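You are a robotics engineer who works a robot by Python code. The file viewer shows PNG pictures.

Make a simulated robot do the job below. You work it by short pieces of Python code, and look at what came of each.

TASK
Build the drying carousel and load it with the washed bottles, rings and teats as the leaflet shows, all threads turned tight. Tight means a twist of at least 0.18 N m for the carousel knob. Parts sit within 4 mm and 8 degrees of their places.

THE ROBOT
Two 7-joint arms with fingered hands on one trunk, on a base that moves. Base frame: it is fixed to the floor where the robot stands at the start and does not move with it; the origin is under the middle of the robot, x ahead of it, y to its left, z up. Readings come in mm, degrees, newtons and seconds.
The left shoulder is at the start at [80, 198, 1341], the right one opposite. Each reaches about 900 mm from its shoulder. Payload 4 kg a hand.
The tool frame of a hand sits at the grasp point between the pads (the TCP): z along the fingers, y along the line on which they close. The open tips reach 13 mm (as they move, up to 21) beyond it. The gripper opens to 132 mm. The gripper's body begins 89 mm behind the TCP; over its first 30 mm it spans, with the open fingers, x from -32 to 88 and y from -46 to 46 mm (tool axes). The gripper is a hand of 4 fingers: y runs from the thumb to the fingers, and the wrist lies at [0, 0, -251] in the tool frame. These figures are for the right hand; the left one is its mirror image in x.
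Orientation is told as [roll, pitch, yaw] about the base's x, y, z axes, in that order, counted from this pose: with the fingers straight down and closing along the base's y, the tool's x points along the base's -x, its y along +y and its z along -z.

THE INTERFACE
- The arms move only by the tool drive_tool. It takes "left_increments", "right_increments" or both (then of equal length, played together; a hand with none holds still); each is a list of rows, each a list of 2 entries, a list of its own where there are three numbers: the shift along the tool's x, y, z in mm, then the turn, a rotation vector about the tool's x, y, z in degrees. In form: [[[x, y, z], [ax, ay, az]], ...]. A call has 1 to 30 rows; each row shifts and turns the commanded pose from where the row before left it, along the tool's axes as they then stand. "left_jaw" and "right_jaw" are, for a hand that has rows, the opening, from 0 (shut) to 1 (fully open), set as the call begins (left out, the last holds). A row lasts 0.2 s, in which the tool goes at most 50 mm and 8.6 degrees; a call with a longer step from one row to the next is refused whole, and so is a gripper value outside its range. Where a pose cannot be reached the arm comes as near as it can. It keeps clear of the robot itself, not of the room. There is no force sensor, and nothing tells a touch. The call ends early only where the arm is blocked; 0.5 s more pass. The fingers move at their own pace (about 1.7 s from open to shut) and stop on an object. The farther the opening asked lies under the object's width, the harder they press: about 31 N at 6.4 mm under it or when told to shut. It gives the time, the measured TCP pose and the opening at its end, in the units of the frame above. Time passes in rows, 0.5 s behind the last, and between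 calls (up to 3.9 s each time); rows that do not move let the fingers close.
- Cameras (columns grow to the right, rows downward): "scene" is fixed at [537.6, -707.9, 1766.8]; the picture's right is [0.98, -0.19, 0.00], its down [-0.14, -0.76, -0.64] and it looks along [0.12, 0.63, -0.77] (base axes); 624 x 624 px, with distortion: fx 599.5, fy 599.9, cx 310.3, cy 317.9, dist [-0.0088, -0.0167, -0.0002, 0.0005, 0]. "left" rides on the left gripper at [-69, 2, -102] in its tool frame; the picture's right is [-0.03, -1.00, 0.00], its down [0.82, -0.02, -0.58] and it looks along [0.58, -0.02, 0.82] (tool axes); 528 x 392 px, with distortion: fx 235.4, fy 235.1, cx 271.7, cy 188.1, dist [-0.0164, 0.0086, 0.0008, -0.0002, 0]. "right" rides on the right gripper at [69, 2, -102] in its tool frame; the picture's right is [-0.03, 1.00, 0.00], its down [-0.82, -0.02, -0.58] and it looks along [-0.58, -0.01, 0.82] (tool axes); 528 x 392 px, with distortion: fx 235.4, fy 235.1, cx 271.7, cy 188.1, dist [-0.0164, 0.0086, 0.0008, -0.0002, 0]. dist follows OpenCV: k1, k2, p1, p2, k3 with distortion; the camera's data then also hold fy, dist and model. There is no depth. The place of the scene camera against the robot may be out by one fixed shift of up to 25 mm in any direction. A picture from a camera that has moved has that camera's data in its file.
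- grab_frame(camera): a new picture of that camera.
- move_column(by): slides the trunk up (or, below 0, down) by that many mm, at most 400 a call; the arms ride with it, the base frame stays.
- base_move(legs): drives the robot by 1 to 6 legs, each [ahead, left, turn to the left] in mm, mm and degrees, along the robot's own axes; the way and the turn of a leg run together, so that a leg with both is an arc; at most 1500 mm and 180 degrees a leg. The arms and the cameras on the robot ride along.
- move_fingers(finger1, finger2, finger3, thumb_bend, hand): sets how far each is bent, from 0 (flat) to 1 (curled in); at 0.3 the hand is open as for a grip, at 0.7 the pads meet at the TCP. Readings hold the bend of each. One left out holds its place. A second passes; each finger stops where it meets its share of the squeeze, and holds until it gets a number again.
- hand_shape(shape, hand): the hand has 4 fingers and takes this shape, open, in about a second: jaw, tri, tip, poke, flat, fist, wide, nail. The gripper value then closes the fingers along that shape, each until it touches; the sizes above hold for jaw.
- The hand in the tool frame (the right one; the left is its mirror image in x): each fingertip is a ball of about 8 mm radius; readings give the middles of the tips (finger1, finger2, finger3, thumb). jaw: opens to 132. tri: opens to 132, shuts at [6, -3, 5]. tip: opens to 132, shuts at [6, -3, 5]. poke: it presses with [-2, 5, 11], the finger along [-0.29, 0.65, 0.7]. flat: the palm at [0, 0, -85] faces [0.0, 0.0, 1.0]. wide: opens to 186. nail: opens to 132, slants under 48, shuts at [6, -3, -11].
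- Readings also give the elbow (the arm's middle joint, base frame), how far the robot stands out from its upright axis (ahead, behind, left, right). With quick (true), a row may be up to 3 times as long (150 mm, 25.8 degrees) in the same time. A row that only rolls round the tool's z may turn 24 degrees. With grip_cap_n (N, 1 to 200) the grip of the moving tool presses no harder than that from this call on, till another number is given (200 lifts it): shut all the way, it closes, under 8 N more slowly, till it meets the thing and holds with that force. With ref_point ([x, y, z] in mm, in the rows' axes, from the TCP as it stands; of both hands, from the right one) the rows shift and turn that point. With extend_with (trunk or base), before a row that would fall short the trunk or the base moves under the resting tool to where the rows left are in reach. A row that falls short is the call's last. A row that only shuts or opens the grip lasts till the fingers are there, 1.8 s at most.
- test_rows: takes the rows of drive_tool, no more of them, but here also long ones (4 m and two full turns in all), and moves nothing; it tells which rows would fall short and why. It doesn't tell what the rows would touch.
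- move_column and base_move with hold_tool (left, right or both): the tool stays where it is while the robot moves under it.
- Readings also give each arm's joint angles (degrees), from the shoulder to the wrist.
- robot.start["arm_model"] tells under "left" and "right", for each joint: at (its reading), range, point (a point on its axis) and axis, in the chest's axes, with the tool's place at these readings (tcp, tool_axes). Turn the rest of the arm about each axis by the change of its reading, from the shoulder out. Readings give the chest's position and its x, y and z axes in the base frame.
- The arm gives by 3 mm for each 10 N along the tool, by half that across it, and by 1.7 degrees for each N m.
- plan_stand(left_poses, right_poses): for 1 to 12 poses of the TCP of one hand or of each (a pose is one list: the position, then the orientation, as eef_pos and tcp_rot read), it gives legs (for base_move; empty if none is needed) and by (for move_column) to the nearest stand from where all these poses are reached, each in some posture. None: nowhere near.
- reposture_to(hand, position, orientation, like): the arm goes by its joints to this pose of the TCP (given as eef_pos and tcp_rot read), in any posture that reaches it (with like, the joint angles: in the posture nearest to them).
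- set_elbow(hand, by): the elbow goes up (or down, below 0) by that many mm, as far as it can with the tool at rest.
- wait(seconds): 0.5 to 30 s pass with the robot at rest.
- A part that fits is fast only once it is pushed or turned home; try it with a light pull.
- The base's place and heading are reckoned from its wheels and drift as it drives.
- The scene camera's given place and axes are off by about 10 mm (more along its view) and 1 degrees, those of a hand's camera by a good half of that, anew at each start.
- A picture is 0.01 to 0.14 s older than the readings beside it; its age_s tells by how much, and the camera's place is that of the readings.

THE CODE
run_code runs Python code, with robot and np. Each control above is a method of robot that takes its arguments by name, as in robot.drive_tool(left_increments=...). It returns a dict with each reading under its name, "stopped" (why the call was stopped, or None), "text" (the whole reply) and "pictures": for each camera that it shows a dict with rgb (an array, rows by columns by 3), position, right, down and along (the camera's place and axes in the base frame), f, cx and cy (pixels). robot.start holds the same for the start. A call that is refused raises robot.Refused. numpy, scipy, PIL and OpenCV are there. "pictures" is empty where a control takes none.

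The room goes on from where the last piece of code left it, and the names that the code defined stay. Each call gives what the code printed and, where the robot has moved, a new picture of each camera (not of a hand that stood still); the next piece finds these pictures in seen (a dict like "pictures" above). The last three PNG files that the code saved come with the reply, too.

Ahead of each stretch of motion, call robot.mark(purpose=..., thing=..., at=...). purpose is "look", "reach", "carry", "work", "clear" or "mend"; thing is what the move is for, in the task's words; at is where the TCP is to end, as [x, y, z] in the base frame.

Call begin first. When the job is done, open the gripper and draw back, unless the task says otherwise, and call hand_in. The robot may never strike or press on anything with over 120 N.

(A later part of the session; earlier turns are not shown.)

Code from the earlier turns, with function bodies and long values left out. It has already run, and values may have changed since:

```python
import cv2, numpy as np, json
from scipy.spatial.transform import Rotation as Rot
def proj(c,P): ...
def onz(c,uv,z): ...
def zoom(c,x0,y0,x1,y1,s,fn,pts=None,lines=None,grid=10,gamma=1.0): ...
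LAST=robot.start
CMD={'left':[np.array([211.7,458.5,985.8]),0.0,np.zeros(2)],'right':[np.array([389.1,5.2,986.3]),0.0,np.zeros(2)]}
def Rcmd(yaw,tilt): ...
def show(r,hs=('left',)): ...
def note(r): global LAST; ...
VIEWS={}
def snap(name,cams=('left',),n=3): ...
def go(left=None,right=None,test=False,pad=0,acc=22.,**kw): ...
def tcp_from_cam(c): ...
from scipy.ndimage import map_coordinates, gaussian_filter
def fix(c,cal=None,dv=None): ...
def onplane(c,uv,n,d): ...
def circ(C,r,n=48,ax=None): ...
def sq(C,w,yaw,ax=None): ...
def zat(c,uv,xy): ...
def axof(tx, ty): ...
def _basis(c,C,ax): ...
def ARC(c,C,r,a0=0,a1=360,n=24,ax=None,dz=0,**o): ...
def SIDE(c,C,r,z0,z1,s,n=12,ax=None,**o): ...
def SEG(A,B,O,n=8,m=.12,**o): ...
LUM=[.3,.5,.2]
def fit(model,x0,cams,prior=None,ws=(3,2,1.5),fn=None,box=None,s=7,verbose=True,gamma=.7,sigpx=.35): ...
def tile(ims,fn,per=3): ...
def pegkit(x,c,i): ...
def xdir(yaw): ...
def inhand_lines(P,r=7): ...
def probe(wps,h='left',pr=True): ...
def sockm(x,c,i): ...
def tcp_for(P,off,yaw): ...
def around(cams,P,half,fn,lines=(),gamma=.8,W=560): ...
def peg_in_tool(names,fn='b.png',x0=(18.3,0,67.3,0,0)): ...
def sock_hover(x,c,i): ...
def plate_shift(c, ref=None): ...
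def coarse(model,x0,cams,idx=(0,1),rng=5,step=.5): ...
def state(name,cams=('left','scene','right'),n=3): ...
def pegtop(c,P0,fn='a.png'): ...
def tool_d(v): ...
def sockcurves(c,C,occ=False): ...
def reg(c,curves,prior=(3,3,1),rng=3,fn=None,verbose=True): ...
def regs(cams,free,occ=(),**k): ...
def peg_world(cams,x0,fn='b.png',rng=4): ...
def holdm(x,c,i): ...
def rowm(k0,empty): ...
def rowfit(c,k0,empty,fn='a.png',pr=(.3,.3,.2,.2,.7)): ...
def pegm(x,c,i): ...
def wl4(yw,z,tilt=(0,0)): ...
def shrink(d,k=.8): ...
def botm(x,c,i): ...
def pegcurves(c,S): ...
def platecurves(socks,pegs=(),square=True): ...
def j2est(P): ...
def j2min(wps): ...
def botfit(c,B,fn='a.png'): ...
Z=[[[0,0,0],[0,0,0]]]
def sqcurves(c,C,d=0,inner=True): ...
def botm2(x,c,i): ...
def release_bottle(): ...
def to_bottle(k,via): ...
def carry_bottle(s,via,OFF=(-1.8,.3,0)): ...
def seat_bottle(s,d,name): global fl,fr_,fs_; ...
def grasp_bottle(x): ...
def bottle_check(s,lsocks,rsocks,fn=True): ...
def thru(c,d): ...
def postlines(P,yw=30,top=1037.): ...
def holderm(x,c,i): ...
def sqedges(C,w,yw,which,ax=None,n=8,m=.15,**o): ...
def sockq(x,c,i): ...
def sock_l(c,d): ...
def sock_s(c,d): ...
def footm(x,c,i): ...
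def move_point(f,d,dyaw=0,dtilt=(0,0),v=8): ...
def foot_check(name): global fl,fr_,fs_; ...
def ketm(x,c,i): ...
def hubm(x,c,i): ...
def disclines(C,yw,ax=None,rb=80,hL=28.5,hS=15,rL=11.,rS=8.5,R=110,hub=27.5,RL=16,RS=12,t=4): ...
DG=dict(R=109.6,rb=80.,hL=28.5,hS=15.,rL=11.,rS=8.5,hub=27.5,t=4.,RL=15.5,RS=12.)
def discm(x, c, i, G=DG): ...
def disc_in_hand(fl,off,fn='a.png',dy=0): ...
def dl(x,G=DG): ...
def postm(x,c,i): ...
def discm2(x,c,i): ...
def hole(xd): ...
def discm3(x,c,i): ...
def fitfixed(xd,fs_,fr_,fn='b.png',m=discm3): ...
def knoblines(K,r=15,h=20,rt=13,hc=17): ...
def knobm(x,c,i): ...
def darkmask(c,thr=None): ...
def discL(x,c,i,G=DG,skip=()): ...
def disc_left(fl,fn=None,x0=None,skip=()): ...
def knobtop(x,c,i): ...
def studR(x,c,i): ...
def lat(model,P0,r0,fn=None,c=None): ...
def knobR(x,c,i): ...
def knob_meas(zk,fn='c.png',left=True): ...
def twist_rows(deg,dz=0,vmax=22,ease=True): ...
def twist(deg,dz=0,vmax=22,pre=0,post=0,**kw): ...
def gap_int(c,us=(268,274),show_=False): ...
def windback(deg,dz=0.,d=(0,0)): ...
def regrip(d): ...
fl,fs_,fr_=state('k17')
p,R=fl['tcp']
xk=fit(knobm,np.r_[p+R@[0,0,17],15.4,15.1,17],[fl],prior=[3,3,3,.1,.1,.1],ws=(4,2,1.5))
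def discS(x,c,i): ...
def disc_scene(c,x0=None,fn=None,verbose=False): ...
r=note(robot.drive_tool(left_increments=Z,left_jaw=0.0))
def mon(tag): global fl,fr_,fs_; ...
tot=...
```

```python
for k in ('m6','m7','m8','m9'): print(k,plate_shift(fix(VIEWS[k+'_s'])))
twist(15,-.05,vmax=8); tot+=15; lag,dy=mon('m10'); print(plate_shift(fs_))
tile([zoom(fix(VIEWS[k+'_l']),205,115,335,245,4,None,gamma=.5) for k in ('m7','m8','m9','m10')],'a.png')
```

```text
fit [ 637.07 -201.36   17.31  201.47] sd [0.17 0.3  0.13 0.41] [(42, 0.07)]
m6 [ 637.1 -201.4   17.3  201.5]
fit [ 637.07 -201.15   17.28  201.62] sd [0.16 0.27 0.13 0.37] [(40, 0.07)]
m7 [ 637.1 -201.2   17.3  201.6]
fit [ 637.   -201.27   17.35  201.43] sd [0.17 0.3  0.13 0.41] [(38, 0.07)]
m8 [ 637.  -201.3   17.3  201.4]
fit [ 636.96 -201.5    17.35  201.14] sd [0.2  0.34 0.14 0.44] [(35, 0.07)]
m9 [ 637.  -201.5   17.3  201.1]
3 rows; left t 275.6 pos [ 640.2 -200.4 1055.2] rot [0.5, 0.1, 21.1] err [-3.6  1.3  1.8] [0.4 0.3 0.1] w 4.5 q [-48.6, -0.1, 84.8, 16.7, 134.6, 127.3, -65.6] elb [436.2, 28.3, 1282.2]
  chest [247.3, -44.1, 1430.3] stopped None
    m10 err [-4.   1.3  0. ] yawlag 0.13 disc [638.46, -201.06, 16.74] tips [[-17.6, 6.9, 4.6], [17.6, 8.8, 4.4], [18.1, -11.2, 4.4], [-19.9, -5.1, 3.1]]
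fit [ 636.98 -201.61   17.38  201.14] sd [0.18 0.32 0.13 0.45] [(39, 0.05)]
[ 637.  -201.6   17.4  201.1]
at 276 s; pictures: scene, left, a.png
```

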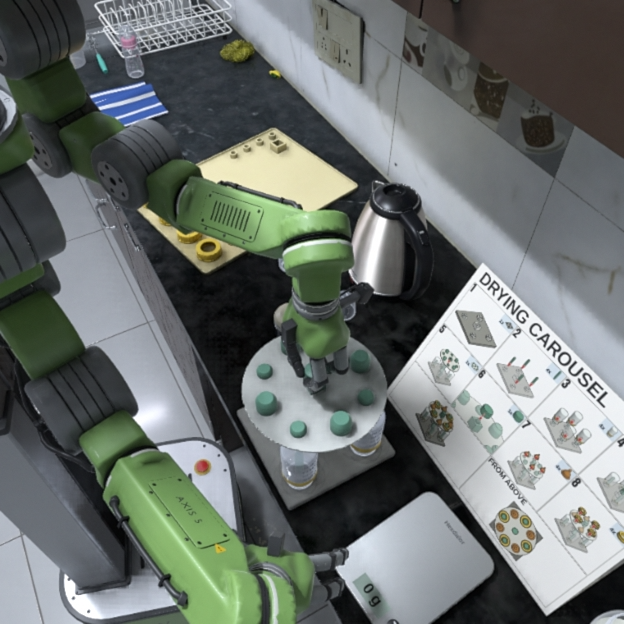

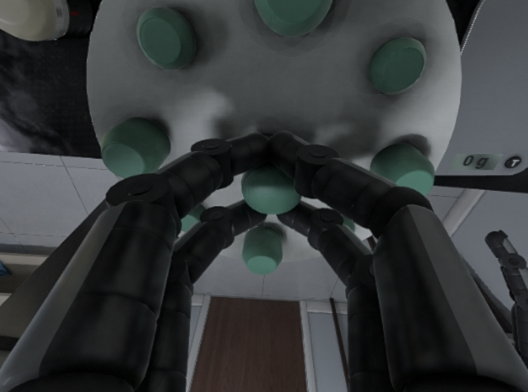

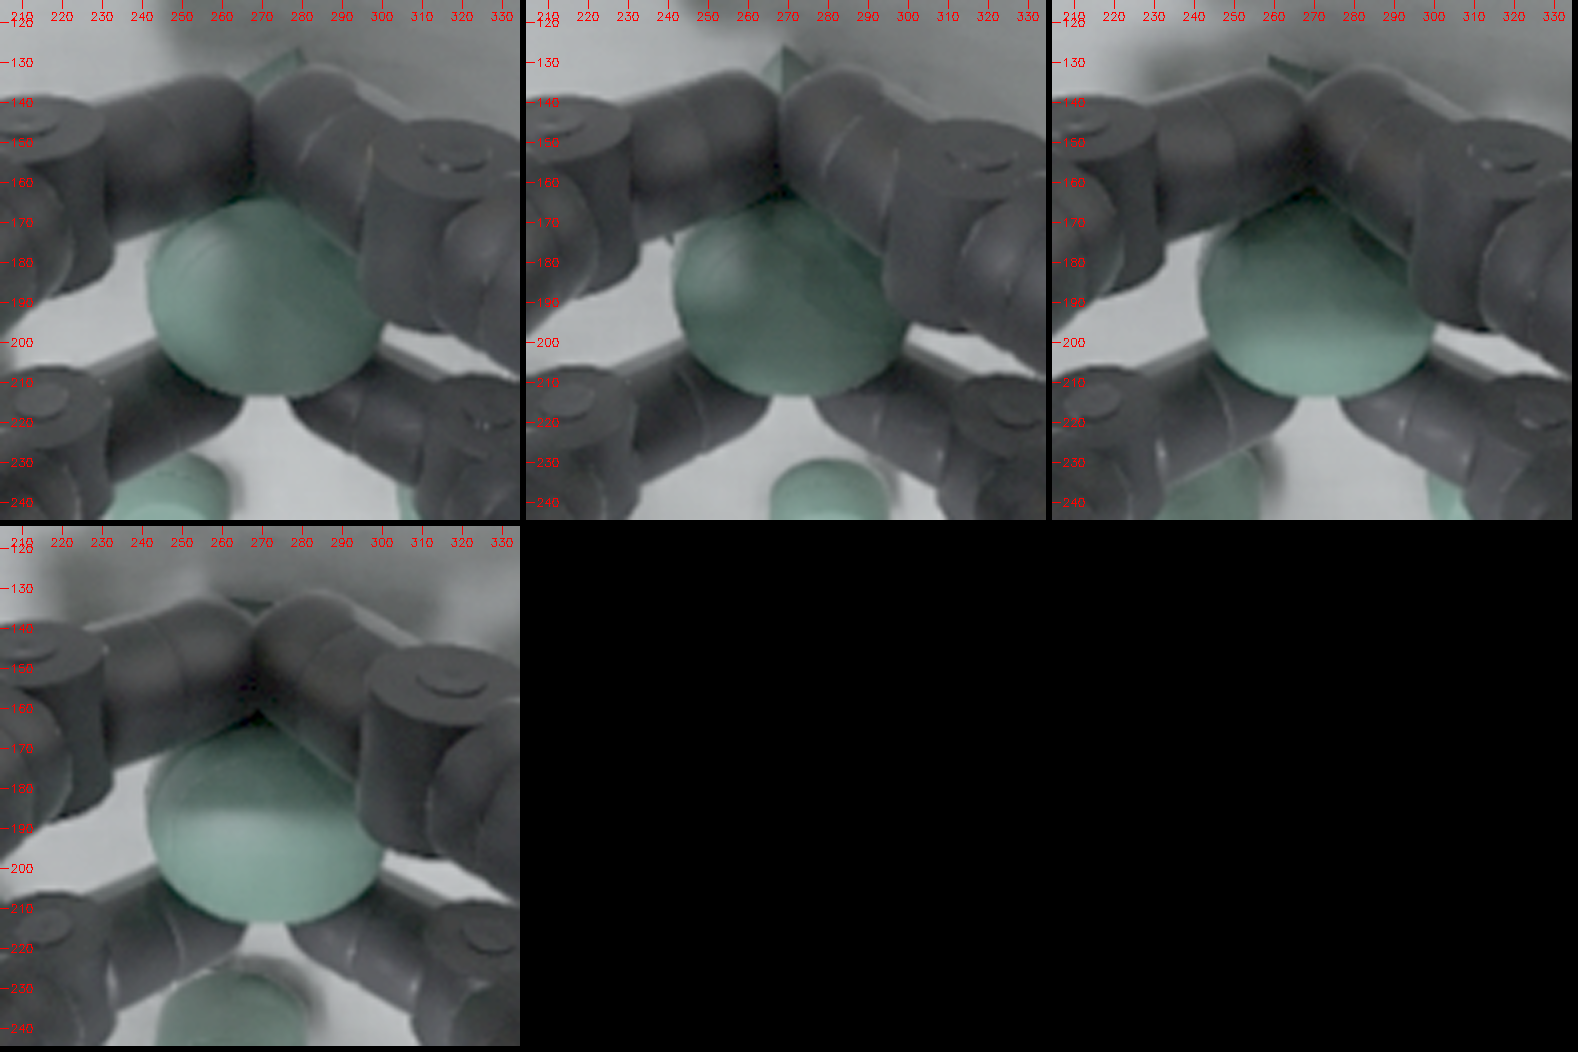

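```python
twist(15,-.05,vmax=8); tot+=15; lag,dy=mon('m11'); print(plate_shift(fs_))
# precise hand yaw against the disc, from the hand camera
def hand_lag(k,cmdyaw):
    c=fix(VIEWS[k+'_l']); p,R=tcp_from_cam(VIEWS[k+'_l']); e=Rot.from_matrix(R@Rcmd(cmdyaw,[0,0]).T).as_rotvec(degrees=True)[2]
    ds=disc_scene(fix(VIEWS[k+'_s']))[3]
    m=lambda x,cc,i:discL(x,cc,i); x0=coarse(m,np.r_[639.5,-202,1038.5,ds,0,0],[c],rng=3,step=1.5)
    xl=fit(m,x0,[c],prior=[4,4,3,2,2,2],ws=(3,2,1.3),verbose=False)
    return round(e,2),round(e-(xl[3]-ds),2),round(ds,2)
y0=CMD['left'][1]+270
for i,a in enumerate([60,80,100,120,140,160,180,200,220,240,255,270]): print(a,hand_lag('m%d'%i,y0-a))
```

```text
3 rows; left t 276.6 pos [ 640.2 -200.  1055.1] rot [0.3, -0.2, 6.0] err [-3.6  1.7  1.7] [ 0.3 -0.2  0. ] w 4.7 q [-48.7, -0.7, 85.8, 16.6, 134.4, 127.4, -80.7] elb [435.6, 30.2, 1280.6]
  chest [245.0, -43.4, 1426.5] stopped None
    m11 err [-4.4  2.4  1.8] yawlag 0.03 disc [638.39, -201.15, 16.48] tips [[-17.6, 6.9, 4.6], [17.6, 7.6, 4.0], [18.1, -11.2, 4.4], [-19.9, -5.1, 3.1]]
fit [ 636.99 -201.52   17.4   201.23] sd [0.19 0.29 0.14 0.4 ] [(34, 0.07)]
[ 637.  -201.5   17.4  201.2]
60 (np.float64(-0.3), np.float64(-0.53), np.float64(17.6))
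80 (np.float64(-0.52), np.float64(-0.72), np.float64(17.48))
100 (np.float64(-0.17), np.float64(-0.39), np.float64(17.53))
120 (np.float64(-0.2), np.float64(-0.39), np.float64(17.52))
140 (np.float64(-0.53), np.float64(-0.75), np.float64(17.48))
160 (np.float64(-0.6), np.float64(-0.83), np.float64(17.52))
180 (np.float64(-0.28), np.float64(-0.54), np.float64(17.5))
200 (np.float64(-0.37), np.float64(-0.58), np.float64(17.57))
220 (np.float64(-0.11), np.float64(-0.4), np.float64(17.29))
240 (np.float64(-0.23), np.float64(-0.4), np.float64(17.02))
255 (np.float64(0.13), np.float64(-0.02), np.float64(16.74))
270 (np.float64(0.03), np.float64(-0.07), np.float64(16.48))
at 277 s; pictures: scene, left
```

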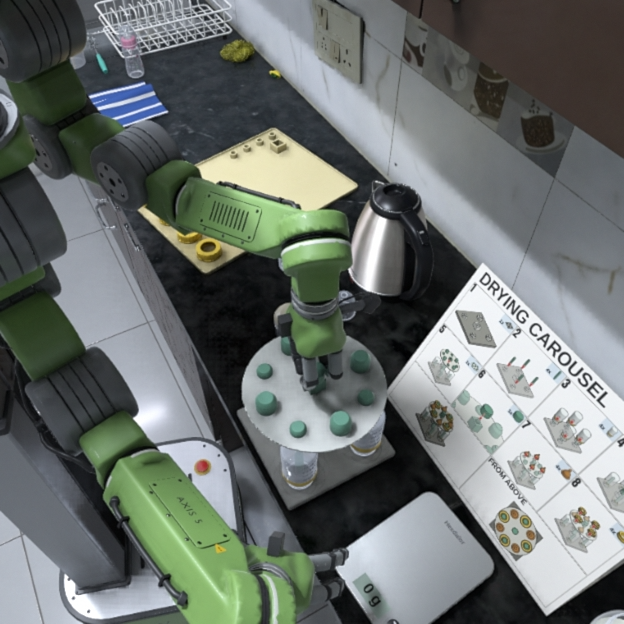

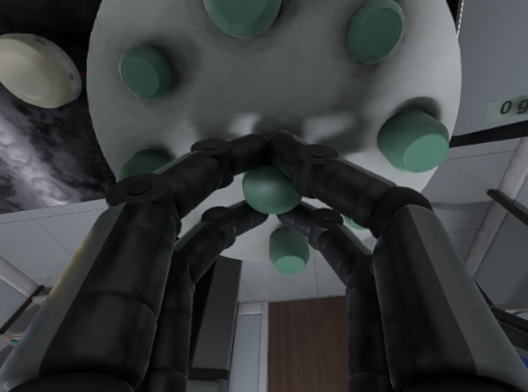

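```python
for i in (12,13):
    twist(18,-.06,vmax=9); tot+=18; lag,dy=mon('m%d'%i); ps=plate_shift(fs_); print(tot,hand_lag('m%d'%i,CMD['left'][1]))
    if lag>.4 or abs(ps[2]-17.35)>.5: break
```

```text
3 rows; left t 277.6 pos [ 640.1 -201.  1054.1] rot [0.4, 0.2, -11.7] err [-3.8  0.7  0.8] [0.4 0.1 0.3] w 4.5 q [-48.6, 0.1, 85.4, 17.7, 132.6, 130.2, -100.3] elb [436.9, 27.8, 1272.5]
  chest [245.8, -43.6, 1417.3] stopped None
    m12 err [-3.8  1.1  1.7] yawlag 0.40 disc [638.35, -201.18, 16.33] tips [[-17.6, 6.9, 4.6], [17.7, 7.4, 3.9], [18.1, -11.2, 4.4], [-19.8, -3.5, 3.5]]
fit [ 637.07 -201.44   17.34  201.38] sd [0.16 0.29 0.12 0.38] [(38, 0.06)]
288 (np.float64(0.4), np.float64(0.47), np.float64(16.33))
at 278 s; pictures: scene, left
```

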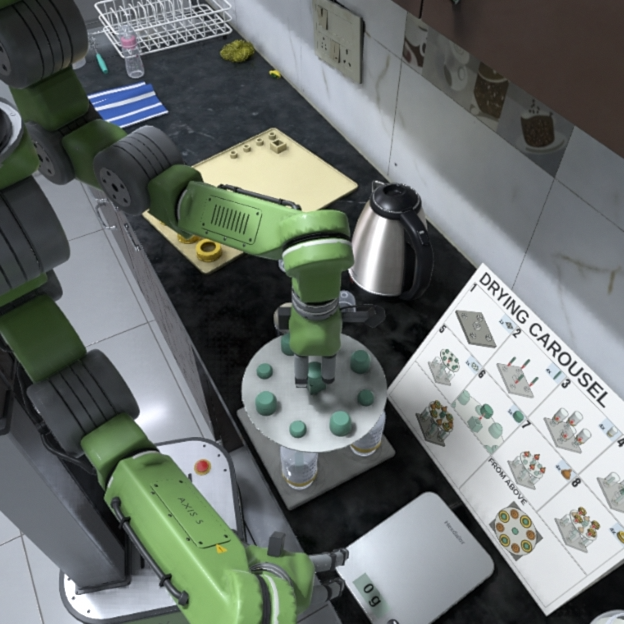

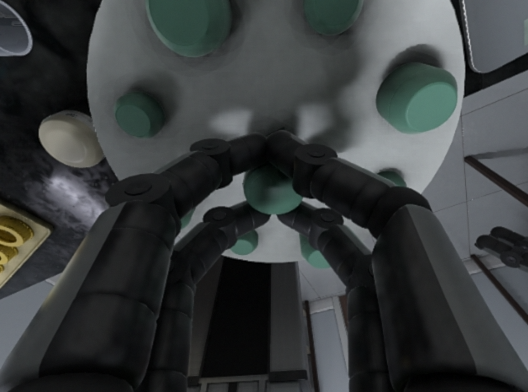

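```python
robot.mark(purpose='clear',thing='carousel knob',at=[640,-201,1095])
note(robot.drive_tool(left_increments=Z,left_jaw=0.24)); show(LAST)
lag,dy=mon('m14'); print(hand_lag('m14',CMD['left'][1])); print(CMD['left'])
zoom(fr_,240,270,320,340,12,'b.png',gamma=.7)
zoom(fs_,130,160,260,270,8,'a.png')
```

```text
left t 278.8 pos [ 640.1 -200.7 1054.4] rot [0.4, 0.2, -12.0] err [-3.8  1.   1.1] [ 0.4  0.1 -0. ] w 31.9 q [-48.6, 0.1, 85.4, 17.7, 132.7, 130.1, -100.6] elb [436.9, 27.8, 1272.5]
  chest [246.0, -44.7, 1417.0] stopped None
    m14 err [-3.5  0.7  0.7] yawlag -0.04 disc [638.33, -200.93, 16.7] tips [[-17.3, 24.3, 5.2], [18.3, 24.2, 5.8], [17.4, -23.6, 4.8], [-17.6, -23.7, 4.7]]
(np.float64(-0.04), np.float64(0.19), np.float64(16.7))
[array([ 643.9, -201.7, 1053.3]), np.float64(-372.0), array([0., 0.])]
at 279 s; pictures: scene, left, b.png, a.png
```

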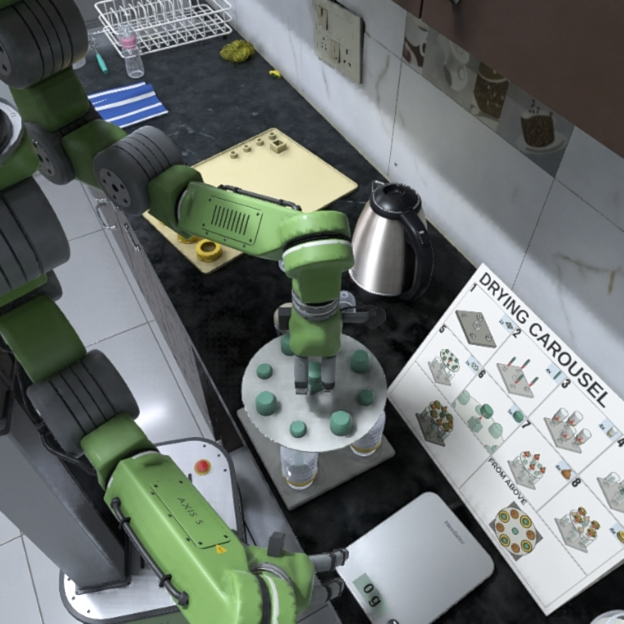

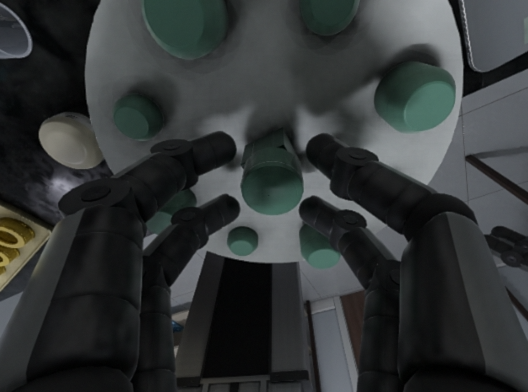

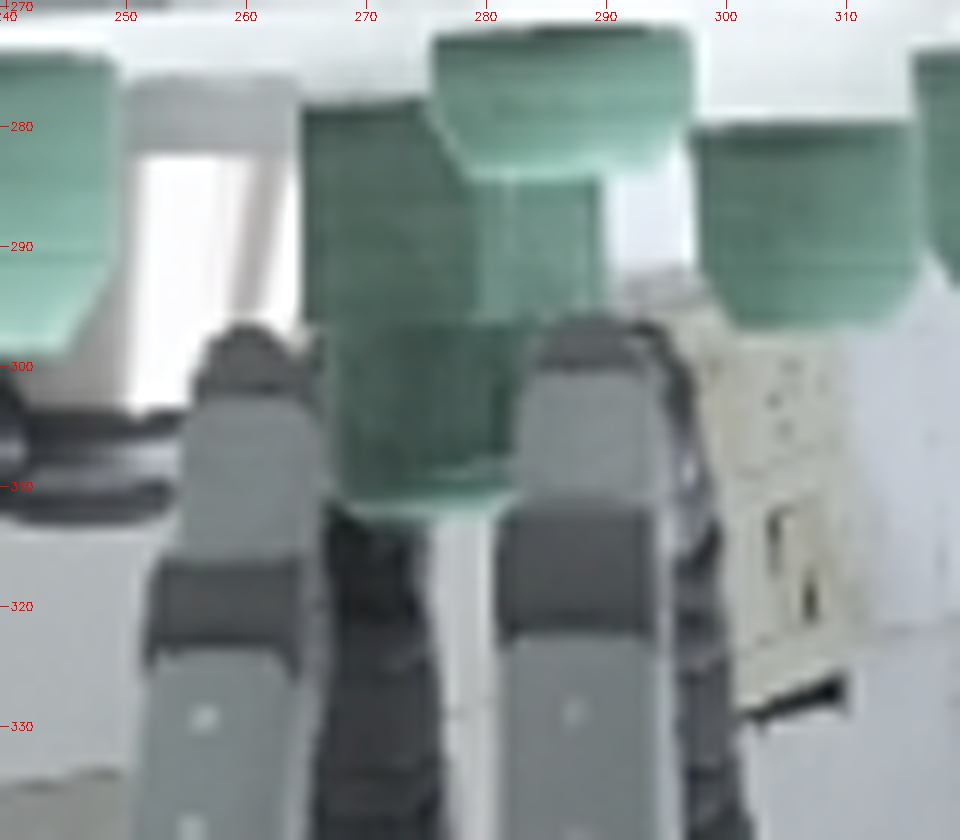

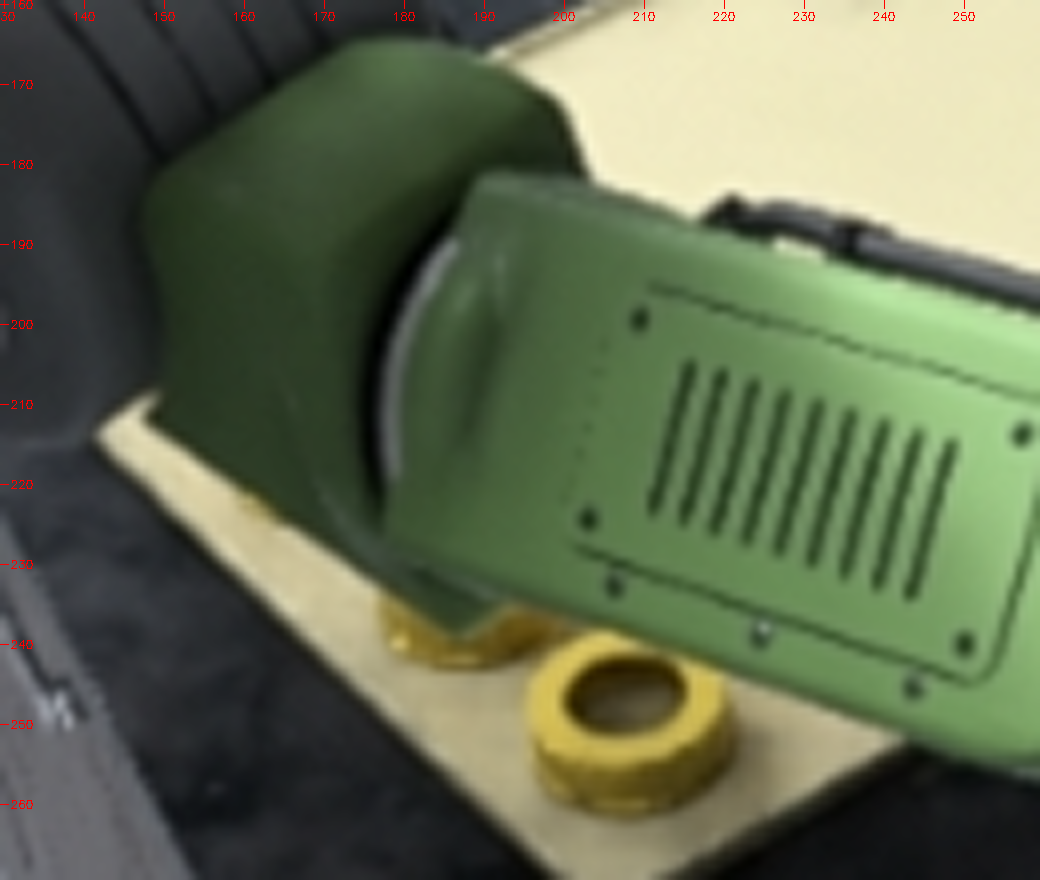

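```python
robot.mark(purpose='work',thing='carousel knob',at=[640,-201,1055])
r=note(robot.drive_tool(left_increments=Z+Z,left_jaw=0.0,grip_cap_n=22)); print(r['left_grip_width'],r['left_fingertips'])
lag,dy=mon('m15'); print(hand_lag('m15',CMD['left'][1]))
twist(22,-.5,vmax=7); lag,dy=mon('m16'); ps=plate_shift(fs_); print(hand_lag('m16',CMD['left'][1]))
```

```text
3.7 [[-18.0, 8.1, 3.7], [17.1, 6.7, 3.2], [18.3, -9.8, 4.0], [-20.3, 2.9, -0.2]]
    m15 err [-4.6  1.  -1. ] yawlag 0.20 disc [638.4, -201.1, 16.43] tips [[-18.0, 8.1, 3.7], [17.1, 6.7, 3.2], [18.3, -9.8, 4.0], [-20.3, 2.9, -0.2]]
(np.float64(0.2), np.float64(0.39), np.float64(16.43))
5 rows; left t 282.5 pos [ 641.6 -201.8 1053.5] rot [0.4, 0.0, -33.6] err [-2.2 -0.1  0.7] [ 0.3 -0.2  0.4] w 0.0 q [-48.7, 0.3, 85.7, 18.0, 131.8, 131.2, -122.8] elb [435.0, 28.6, 1265.3]
  chest [247.0, -43.6, 1409.1] stopped None
    m16 err [-2.6  0.9 -1. ] yawlag 0.34 disc [639.77, -204.82, 14.03] tips [[-17.7, 8.2, 5.5], [17.7, -0.8, 0.9], [17.1, -7.7, 3.5], [-22.5, 5.2, -0.2]]
fit [ 638.76 -205.18   15.25  201.19] sd [0.17 0.28 0.13 0.4 ] [(37, 0.09)]
(np.float64(0.34), np.float64(0.46), np.float64(14.03))
at 282 s; pictures: scene, left
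```

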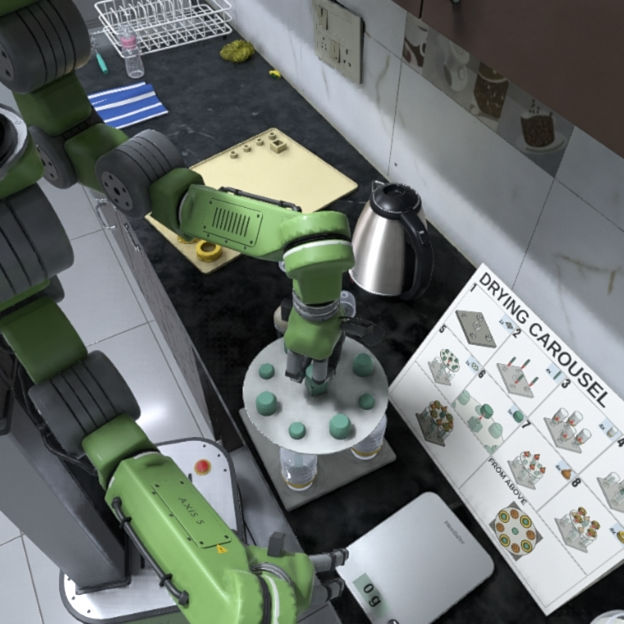

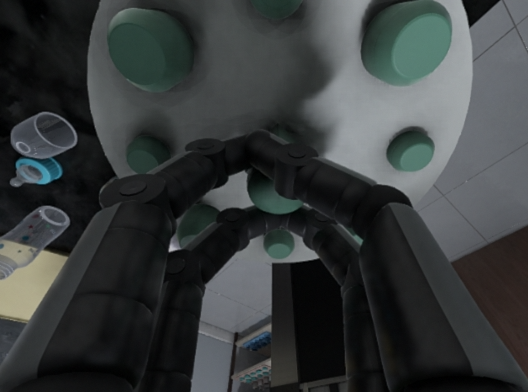

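```python
robot.mark(purpose='clear',thing='carousel knob',at=[641,-202,1095])
note(robot.drive_tool(left_increments=Z,left_jaw=0.26)); show(LAST)
lag,dy=mon('m17'); print(hand_lag('m17',CMD['left'][1])); print(CMD['left']); print(plate_shift(fs_))
zoom(fr_,180,130,380,340,5,'b.png',gamma=.8)
```

```text
left t 283.8 pos [ 642.6 -203.4 1056.9] rot [0.4, -0.4, -34.1] err [-1.2 -1.7  4.1] [ 0.1 -0.6 -0.1] w 35.3 q [-48.8, 0.5, 86.1, 18.0, 131.8, 131.2, -123.2] elb [436.9, 23.6, 1265.3]
  chest [247.2, -43.1, 1409.1] stopped None
    m17 err [-2.  -1.1  3. ] yawlag -0.04 disc [638.31, -202.83, 16.33] tips [[-17.6, 16.1, 3.2], [18.8, 19.5, 2.7], [17.6, -29.9, 5.2], [-21.3, -21.6, 3.3]]
(np.float64(-0.04), np.float64(0.68), np.float64(16.33))
[array([ 643.9, -201.7, 1052.8]), np.float64(-394.0), array([0., 0.])]
fit [ 637.53 -201.43   17.28  202.47] sd [0.42 0.81 0.3  0.74] [(15, 0.3)]
[ 637.5 -201.4   17.3  202.5]
at 284 s; pictures: scene, left, b.png
```

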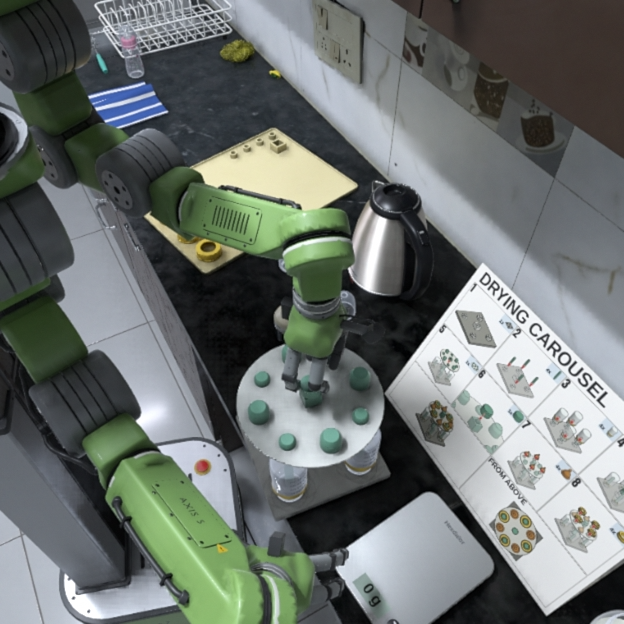

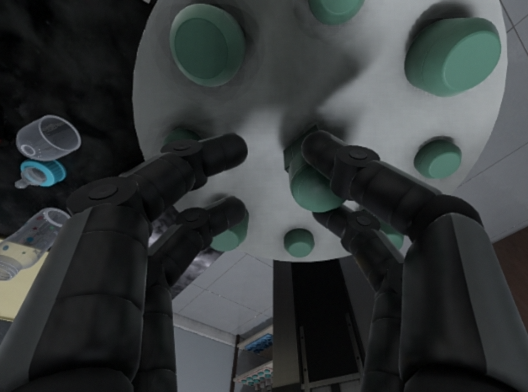

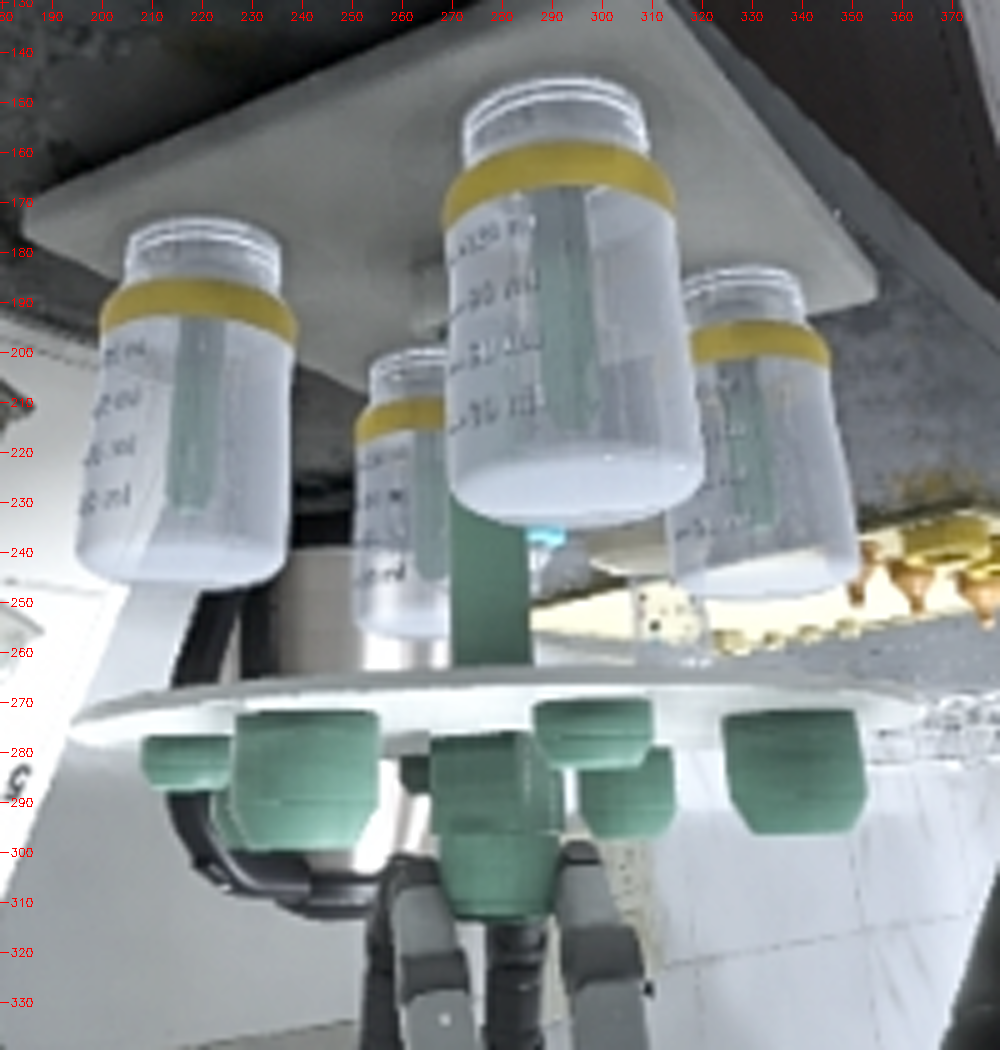

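```python
fl,fs_,fr_=state('n0')
p,R=fl['tcp']
best=None
for yw in (4,7,10,13):
    m=lambda x,c,i:discS(np.r_[x[:3],yw,-.6,0],c,i)
    x0=coarse(m,np.array([628.,-222,1038.8]),[fs_],rng=12,step=2)
    x=fit(discS,np.r_[x0,yw,-.6,0],[fs_],prior=[8,8,.05,8,.05,.05],ws=(3,2,1.2))
xs=x
xl=fit(discL,coarse(discL,np.r_[xs[:3]+[1,-1,0],xs[3],0,0],[fl],rng=6,step=1.5),[fl],prior=[5,5,5,3,4,4],ws=(4,2.5,1.3),fn='a.png'); print('hub in tool',R.T@(xl[:3]-p))
xd=fit(discm3,np.r_[xs[:4],0,0,1.008,3.5,0,0,0],[fs_,fr_],prior=[6,6,6,3,4,4,.002,.3,.01,.01,.01],ws=(3,2,1.2),fn='c.png')
zoom(fs_,220,330,410,530,5,'b.png',lines=[proj(fs_,sq([637.07,-201.4,875.5],201.4,17.33))])
print(LAST['left_fingertips'],LAST['left_bend'])
```

```text
rest tcp [ 641.9 -202.8 1055.8] err [-2.  -1.1  3. ] [ 0.  -0.4 -0. ]
fit [ 627.69 -222.83 1038.79    9.94   -0.6     0.01] sd [0.1  0.14 0.05 0.12 0.05 0.05] [(118, 0.2)]
fit [ 627.69 -222.83 1038.79    9.94   -0.6     0.  ] sd [0.1  0.14 0.05 0.11 0.05 0.05] [(117, 0.19)]
fit [ 627.69 -222.83 1038.79    9.94   -0.6     0.  ] sd [0.1  0.14 0.05 0.11 0.05 0.05] [(117, 0.19)]
fit [ 627.69 -222.83 1038.79    9.94   -0.6     0.01] sd [0.1  0.14 0.05 0.12 0.05 0.05] [(118, 0.2)]
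fit [ 627.13 -224.04 1037.63   10.41   -0.37   -0.22] sd [0.09 0.1  0.08 0.06 0.07 0.07] [(90, 0.24)]
hub in tool [  0.4 -26.   18.1]
fit [ 628.37 -221.07 1037.68   10.2    -1.16    0.39    1.01    3.67    0.      0.      0.  ] sd [0.15 0.25 0.28 0.15 0.19 0.15 0.   0.27 0.01 0.01 0.01] [(126, 0.25), (37, 0.29)]
[[-17.6, 16.1, 3.2], [18.8, 19.5, 2.7], [17.6, -29.9, 5.2], [-21.3, -21.6, 3.3]] [0.66, 0.64, 0.56, 0.6]
at 284 s; pictures: a.png, c.png, b.png
```

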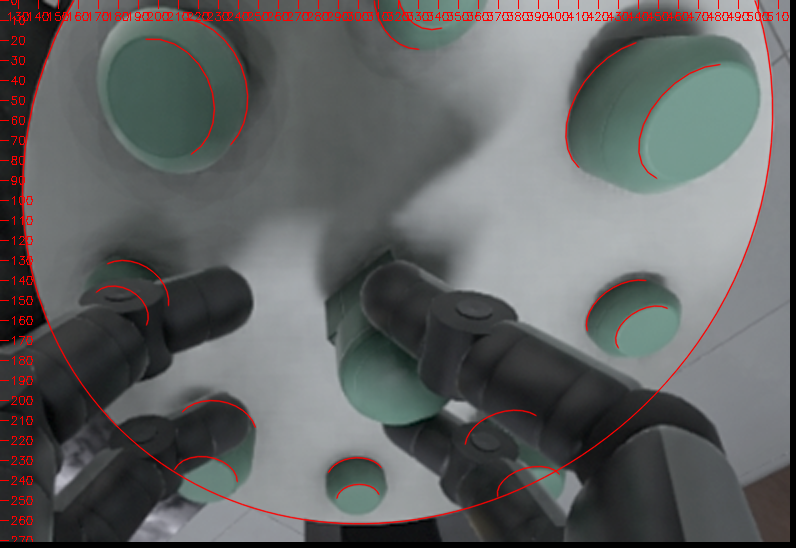

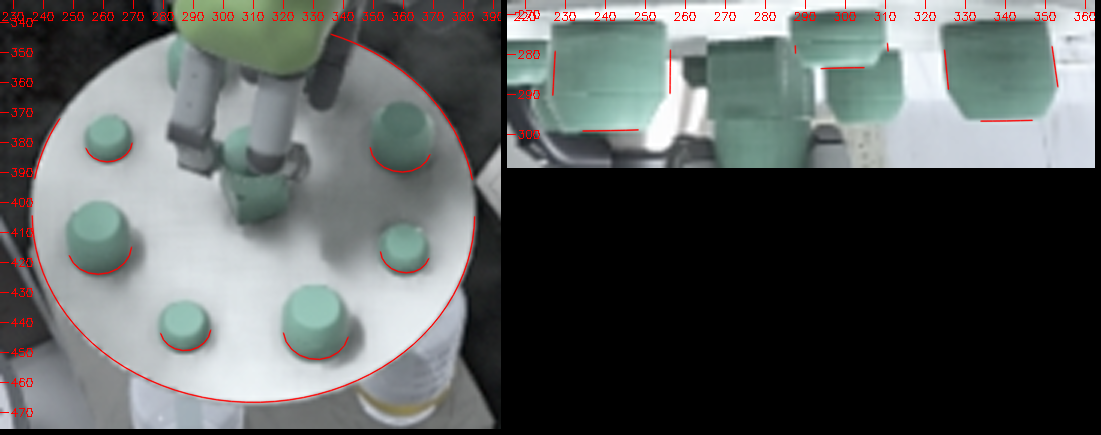

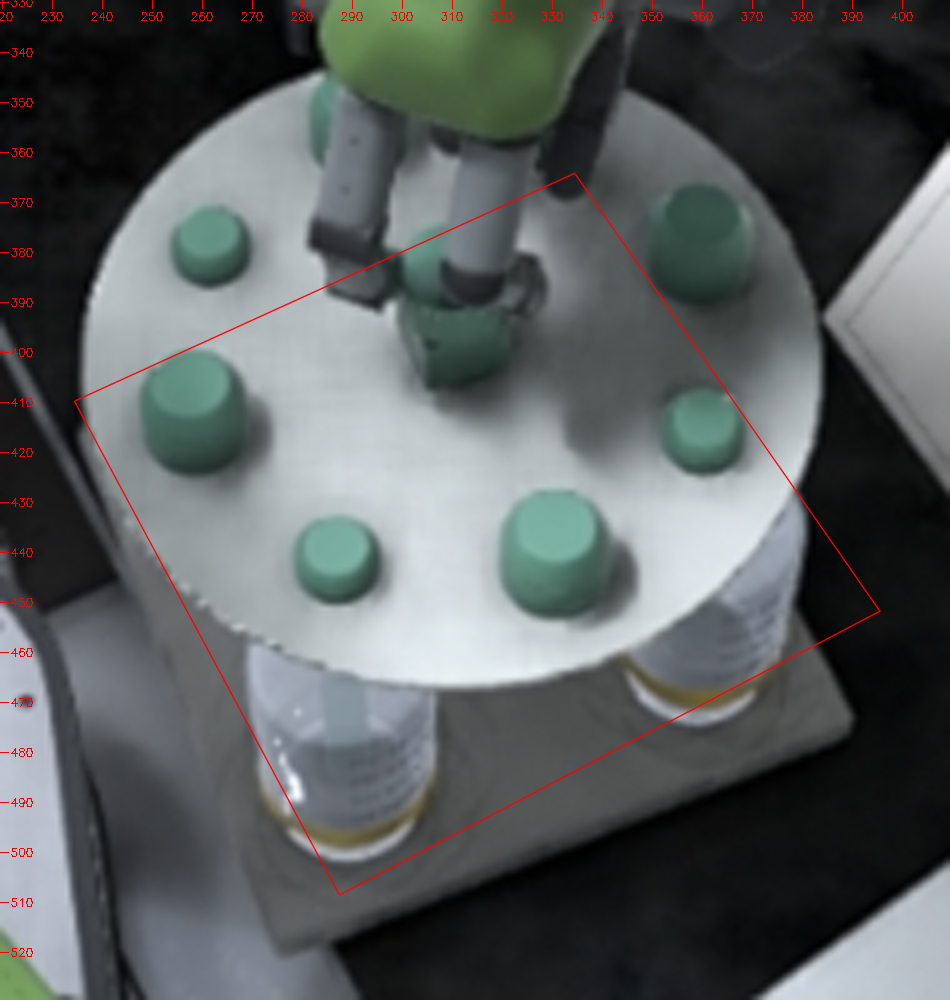

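```python
for name,uv in dict(leafL=(385.5,394),leafR=(547,615),scaleA=(428,491),scaleB=(338,564),scaleC=(493,565),edgeA=(228,452),edgeB=(300,545),edgeC=(180,355),jar=(290,335)).items():
    P=onz(fs_,uv,861); print(name,P.round(),round(float(np.hypot(P[0]-646,P[1]+196))))
A=onz(fs_,(385.5,394),861)[:2];B=onz(fs_,(547,615),861)[:2]; n=np.array([B[1]-A[1],A[0]-B[0]]); n/=np.linalg.norm(n); print('leaflet edge distance',abs((np.array([646,-196])-A)@n),abs((np.array([638,-201])-A)@n),n)
zoom(fs_,200,360,520,624,3,'a.png',lines=[proj(fs_,circ([646,-196,868],142)),proj(fs_,sq([646,-196,875.5],201,-15))])
```

```text
leafL [ 782. -147.  861.] 144
leafR [ 906. -548.  861.] 438
scaleA [ 798. -338.  861.] 208
scaleB [ 631. -420.  861.] 225
scaleC [ 857. -468.  861.] 344
edgeA [ 490. -206.  861.] 156
edgeB [ 580. -382.  861.] 197
edgeC [423.  13. 861.] 305
jar [636.  19. 861.] 215
leaflet edge distance 143.89681938593844 153.01749394960942 [-1.  -0.3]
at 284 s; pictures: a.png
```

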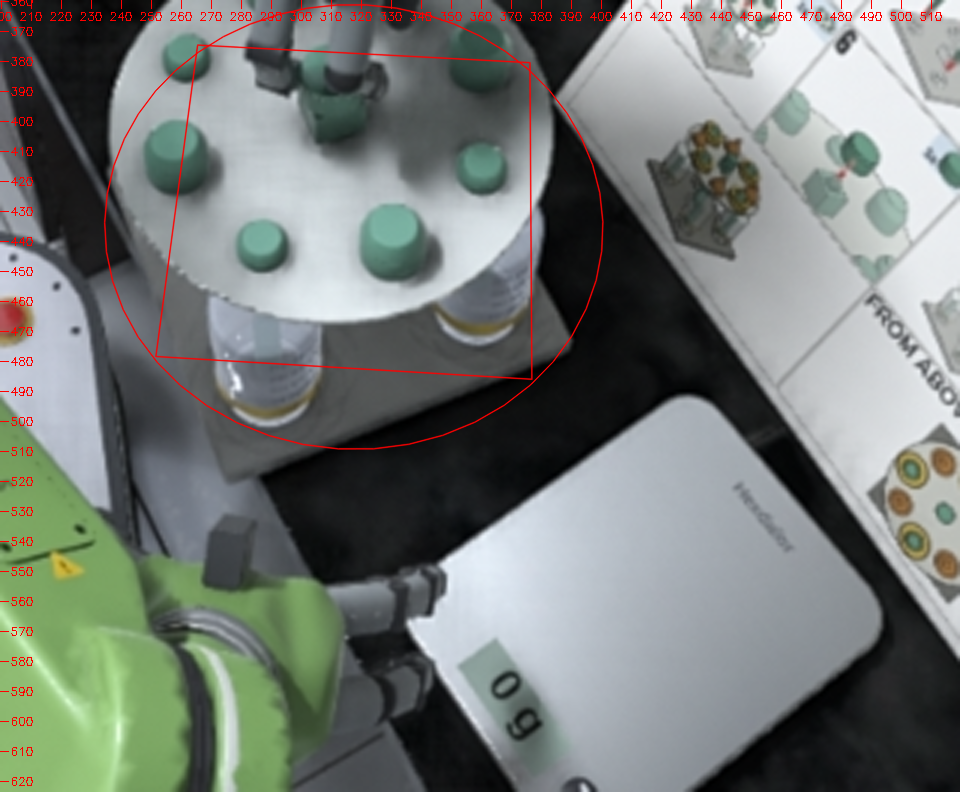

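```python
robot.mark(purpose='mend',thing='drying carousel',at=[664,-179,1056])
f=np.array([-.4,-26,8.])
w2=move_point(f,[16.3,26.8,0],-15,(0,0),v=9)
go(left=[dict(d=[0,0,3.],v=3,r=1),w2],acc=8)
fl,fs_,fr_=state('n1'); p,R=fl['tcp']
def find_disc(fs_,c0,yws,rng=10):
    out=[]
    for yw in yws:
        m=lambda x,c,i:discS(np.r_[x[:3],yw,-.6,0],c,i)
        x0=coarse(m,np.array([c0[0],c0[1],1038.8]),[fs_],rng=rng,step=2)
        x=fit(discS,np.r_[x0,yw,-.6,0],[fs_],prior=[8,8,.05,8,.05,.05],ws=(3,2,1.2),verbose=False)
        cv=discS(x,fs_,0)[2:]; s=0
        for q in cv:
            pp=proj(fs_,q['P']); oo=proj(fs_,q['P']+q['O']*2.); ii=proj(fs_,q['P']-q['O']*2.); L=fs_['rgb'].astype(float); G=L[...,1]-L[...,0]
            s+=(map_coordinates(G,[ii[:,1],ii[:,0]],order=1)-map_coordinates(G,[oo[:,1],oo[:,0]],order=1)).mean()
            s+=.3*(map_coordinates(L[...,0],[oo[:,1],oo[:,0]],order=1)-map_coordinates(L[...,0],[ii[:,1],ii[:,0]],order=1)).mean()
        out.append((s,x))
    s,x=max(out,key=lambda t:t[0]); print('disc',x[[0,1,3]].round(2).tolist(),'score',round(s)); return x
xs=find_disc(fs_,(644,-196),(-6,-2,2,6,10))
xl=fit(discL,coarse(discL,np.r_[xs[:3]+[0,-1,0],xs[3],0,0],[fl],rng=6,step=1.5),[fl],prior=[5,5,5,3,4,4],ws=(4,2.5,1.3),fn='a.png'); print('hub in tool',R.T@(xl[:3]-p))
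print(LAST['left_fingertips'],LAST['left_bend'])
```

```text
11 rows; left t 286.5 pos [ 659.8 -182.3 1057.9] rot [0.0, -0.1, -49.0] err [-5.5 -3.   2.1] [-0.1 -0.1  0. ] w 35.6 q [-45.0, -0.2, 89.0, 14.6, 133.3, 129.6, -140.8] elb [443.9, 35.8, 1273.9]
  chest [244.9, -45.9, 1409.5] stopped None
rest tcp [ 659.9 -182.9 1058.6] err [-5.4 -3.6  2.8] [-0.1 -0.   0.1]
disc [636.93, -202.1, 3.72] score 219
fit [ 637.03 -202.81 1038.92    4.07   -0.46   -0.13] sd [0.1  0.1  0.07 0.07 0.07 0.08] [(85, 0.2)]
hub in tool [  0.1 -30.3  19.7]
[[-17.8, 22.9, 4.0], [18.3, 23.2, 5.3], [18.1, -37.6, 6.5], [-21.0, -23.4, 3.9]] [0.61, 0.61, 0.52, 0.6]
at 286 s; pictures: scene, left, a.png
```

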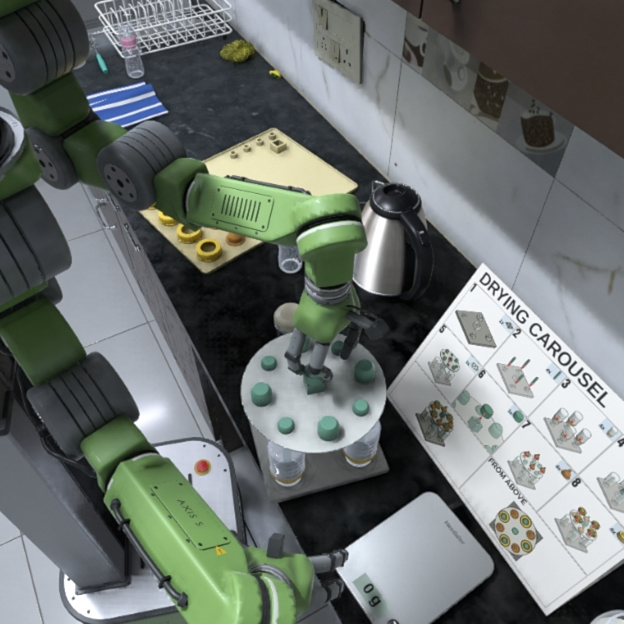

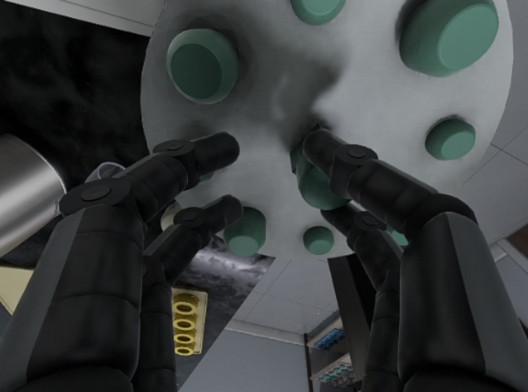

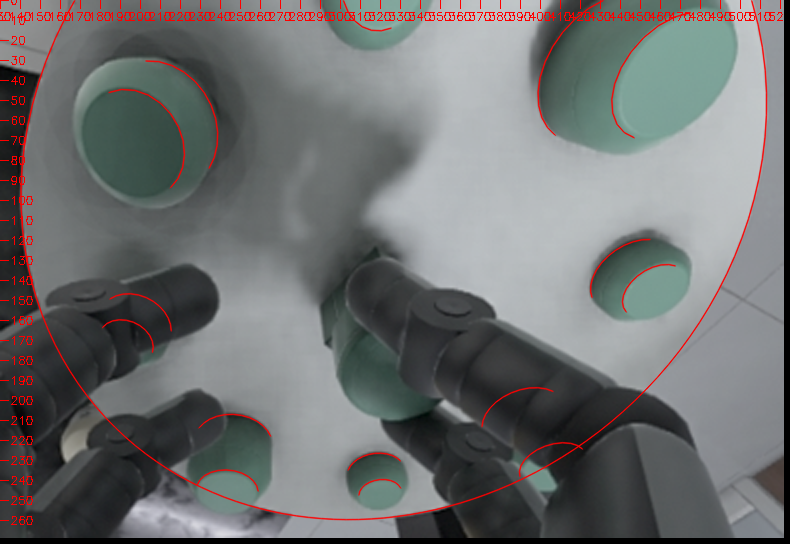

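```python
go(left=[dict(d=[5.3,4.7,2.5],v=4)],acc=8)
r=note(robot.move_fingers(finger3=0.38,hand='left')); show(r); print(r['left_fingertips'],r['left_bend'])
fl,fs_,fr_=state('n2'); p,R=fl['tcp']
xs=find_disc(fs_,(638,-201),(4,9,14,19,24,29,34))
xl=fit(discL,coarse(discL,np.r_[xs[:3]+[0,-1,0],xs[3],0,0],[fl],rng=6,step=1.5),[fl],prior=[5,5,5,3,4,4],ws=(4,2.5,1.3),fn='a.png'); print('hub in tool',R.T@(xl[:3]-p))
```

```text
2 rows; left t 287.5 pos [ 665.9 -174.8 1058.5] rot [0.4, 0.2, -49.1] err [-4.7 -0.2  0.2] [ 0.4 -0.2 -0.1] w 32.0 q [-44.3, 0.1, 89.2, 14.1, 132.7, 129.8, -141.8] elb [446.4, 41.5, 1276.3]
  chest [245.7, -45.1, 1409.2] stopped None
left t 288.7 pos [ 668.6 -175.9 1061.3] rot [0.2, 0.0, -48.9] err [-2.  -1.3  3. ] [ 0.1 -0.2  0.1] w 30.9 q [-44.1, 0.5, 89.3, 13.9, 132.7, 130.1, -142.0] elb [444.5, 40.8, 1275.4]
  chest [246.2, -44.5, 1409.7] stopped None
[[-18.0, 22.6, 4.3], [17.9, 22.6, 5.3], [18.5, -61.0, 5.7], [-18.5, -22.4, 4.8]] [0.61, 0.61, 0.38, 0.6]
rest tcp [ 667.2 -174.8 1062.5] err [-3.4 -0.2  4.2] [ 0.2 -0.1  0.1]
disc [645.63, -191.99, -0.19] score 218
fit [ 644.86 -191.07 1039.06    0.08   -0.33   -0.27] sd [0.11 0.1  0.07 0.07 0.07 0.08] [(99, 0.2)]
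hub in tool [  2.4 -27.6  23.3]
at 289 s; pictures: scene, left, a.png
```

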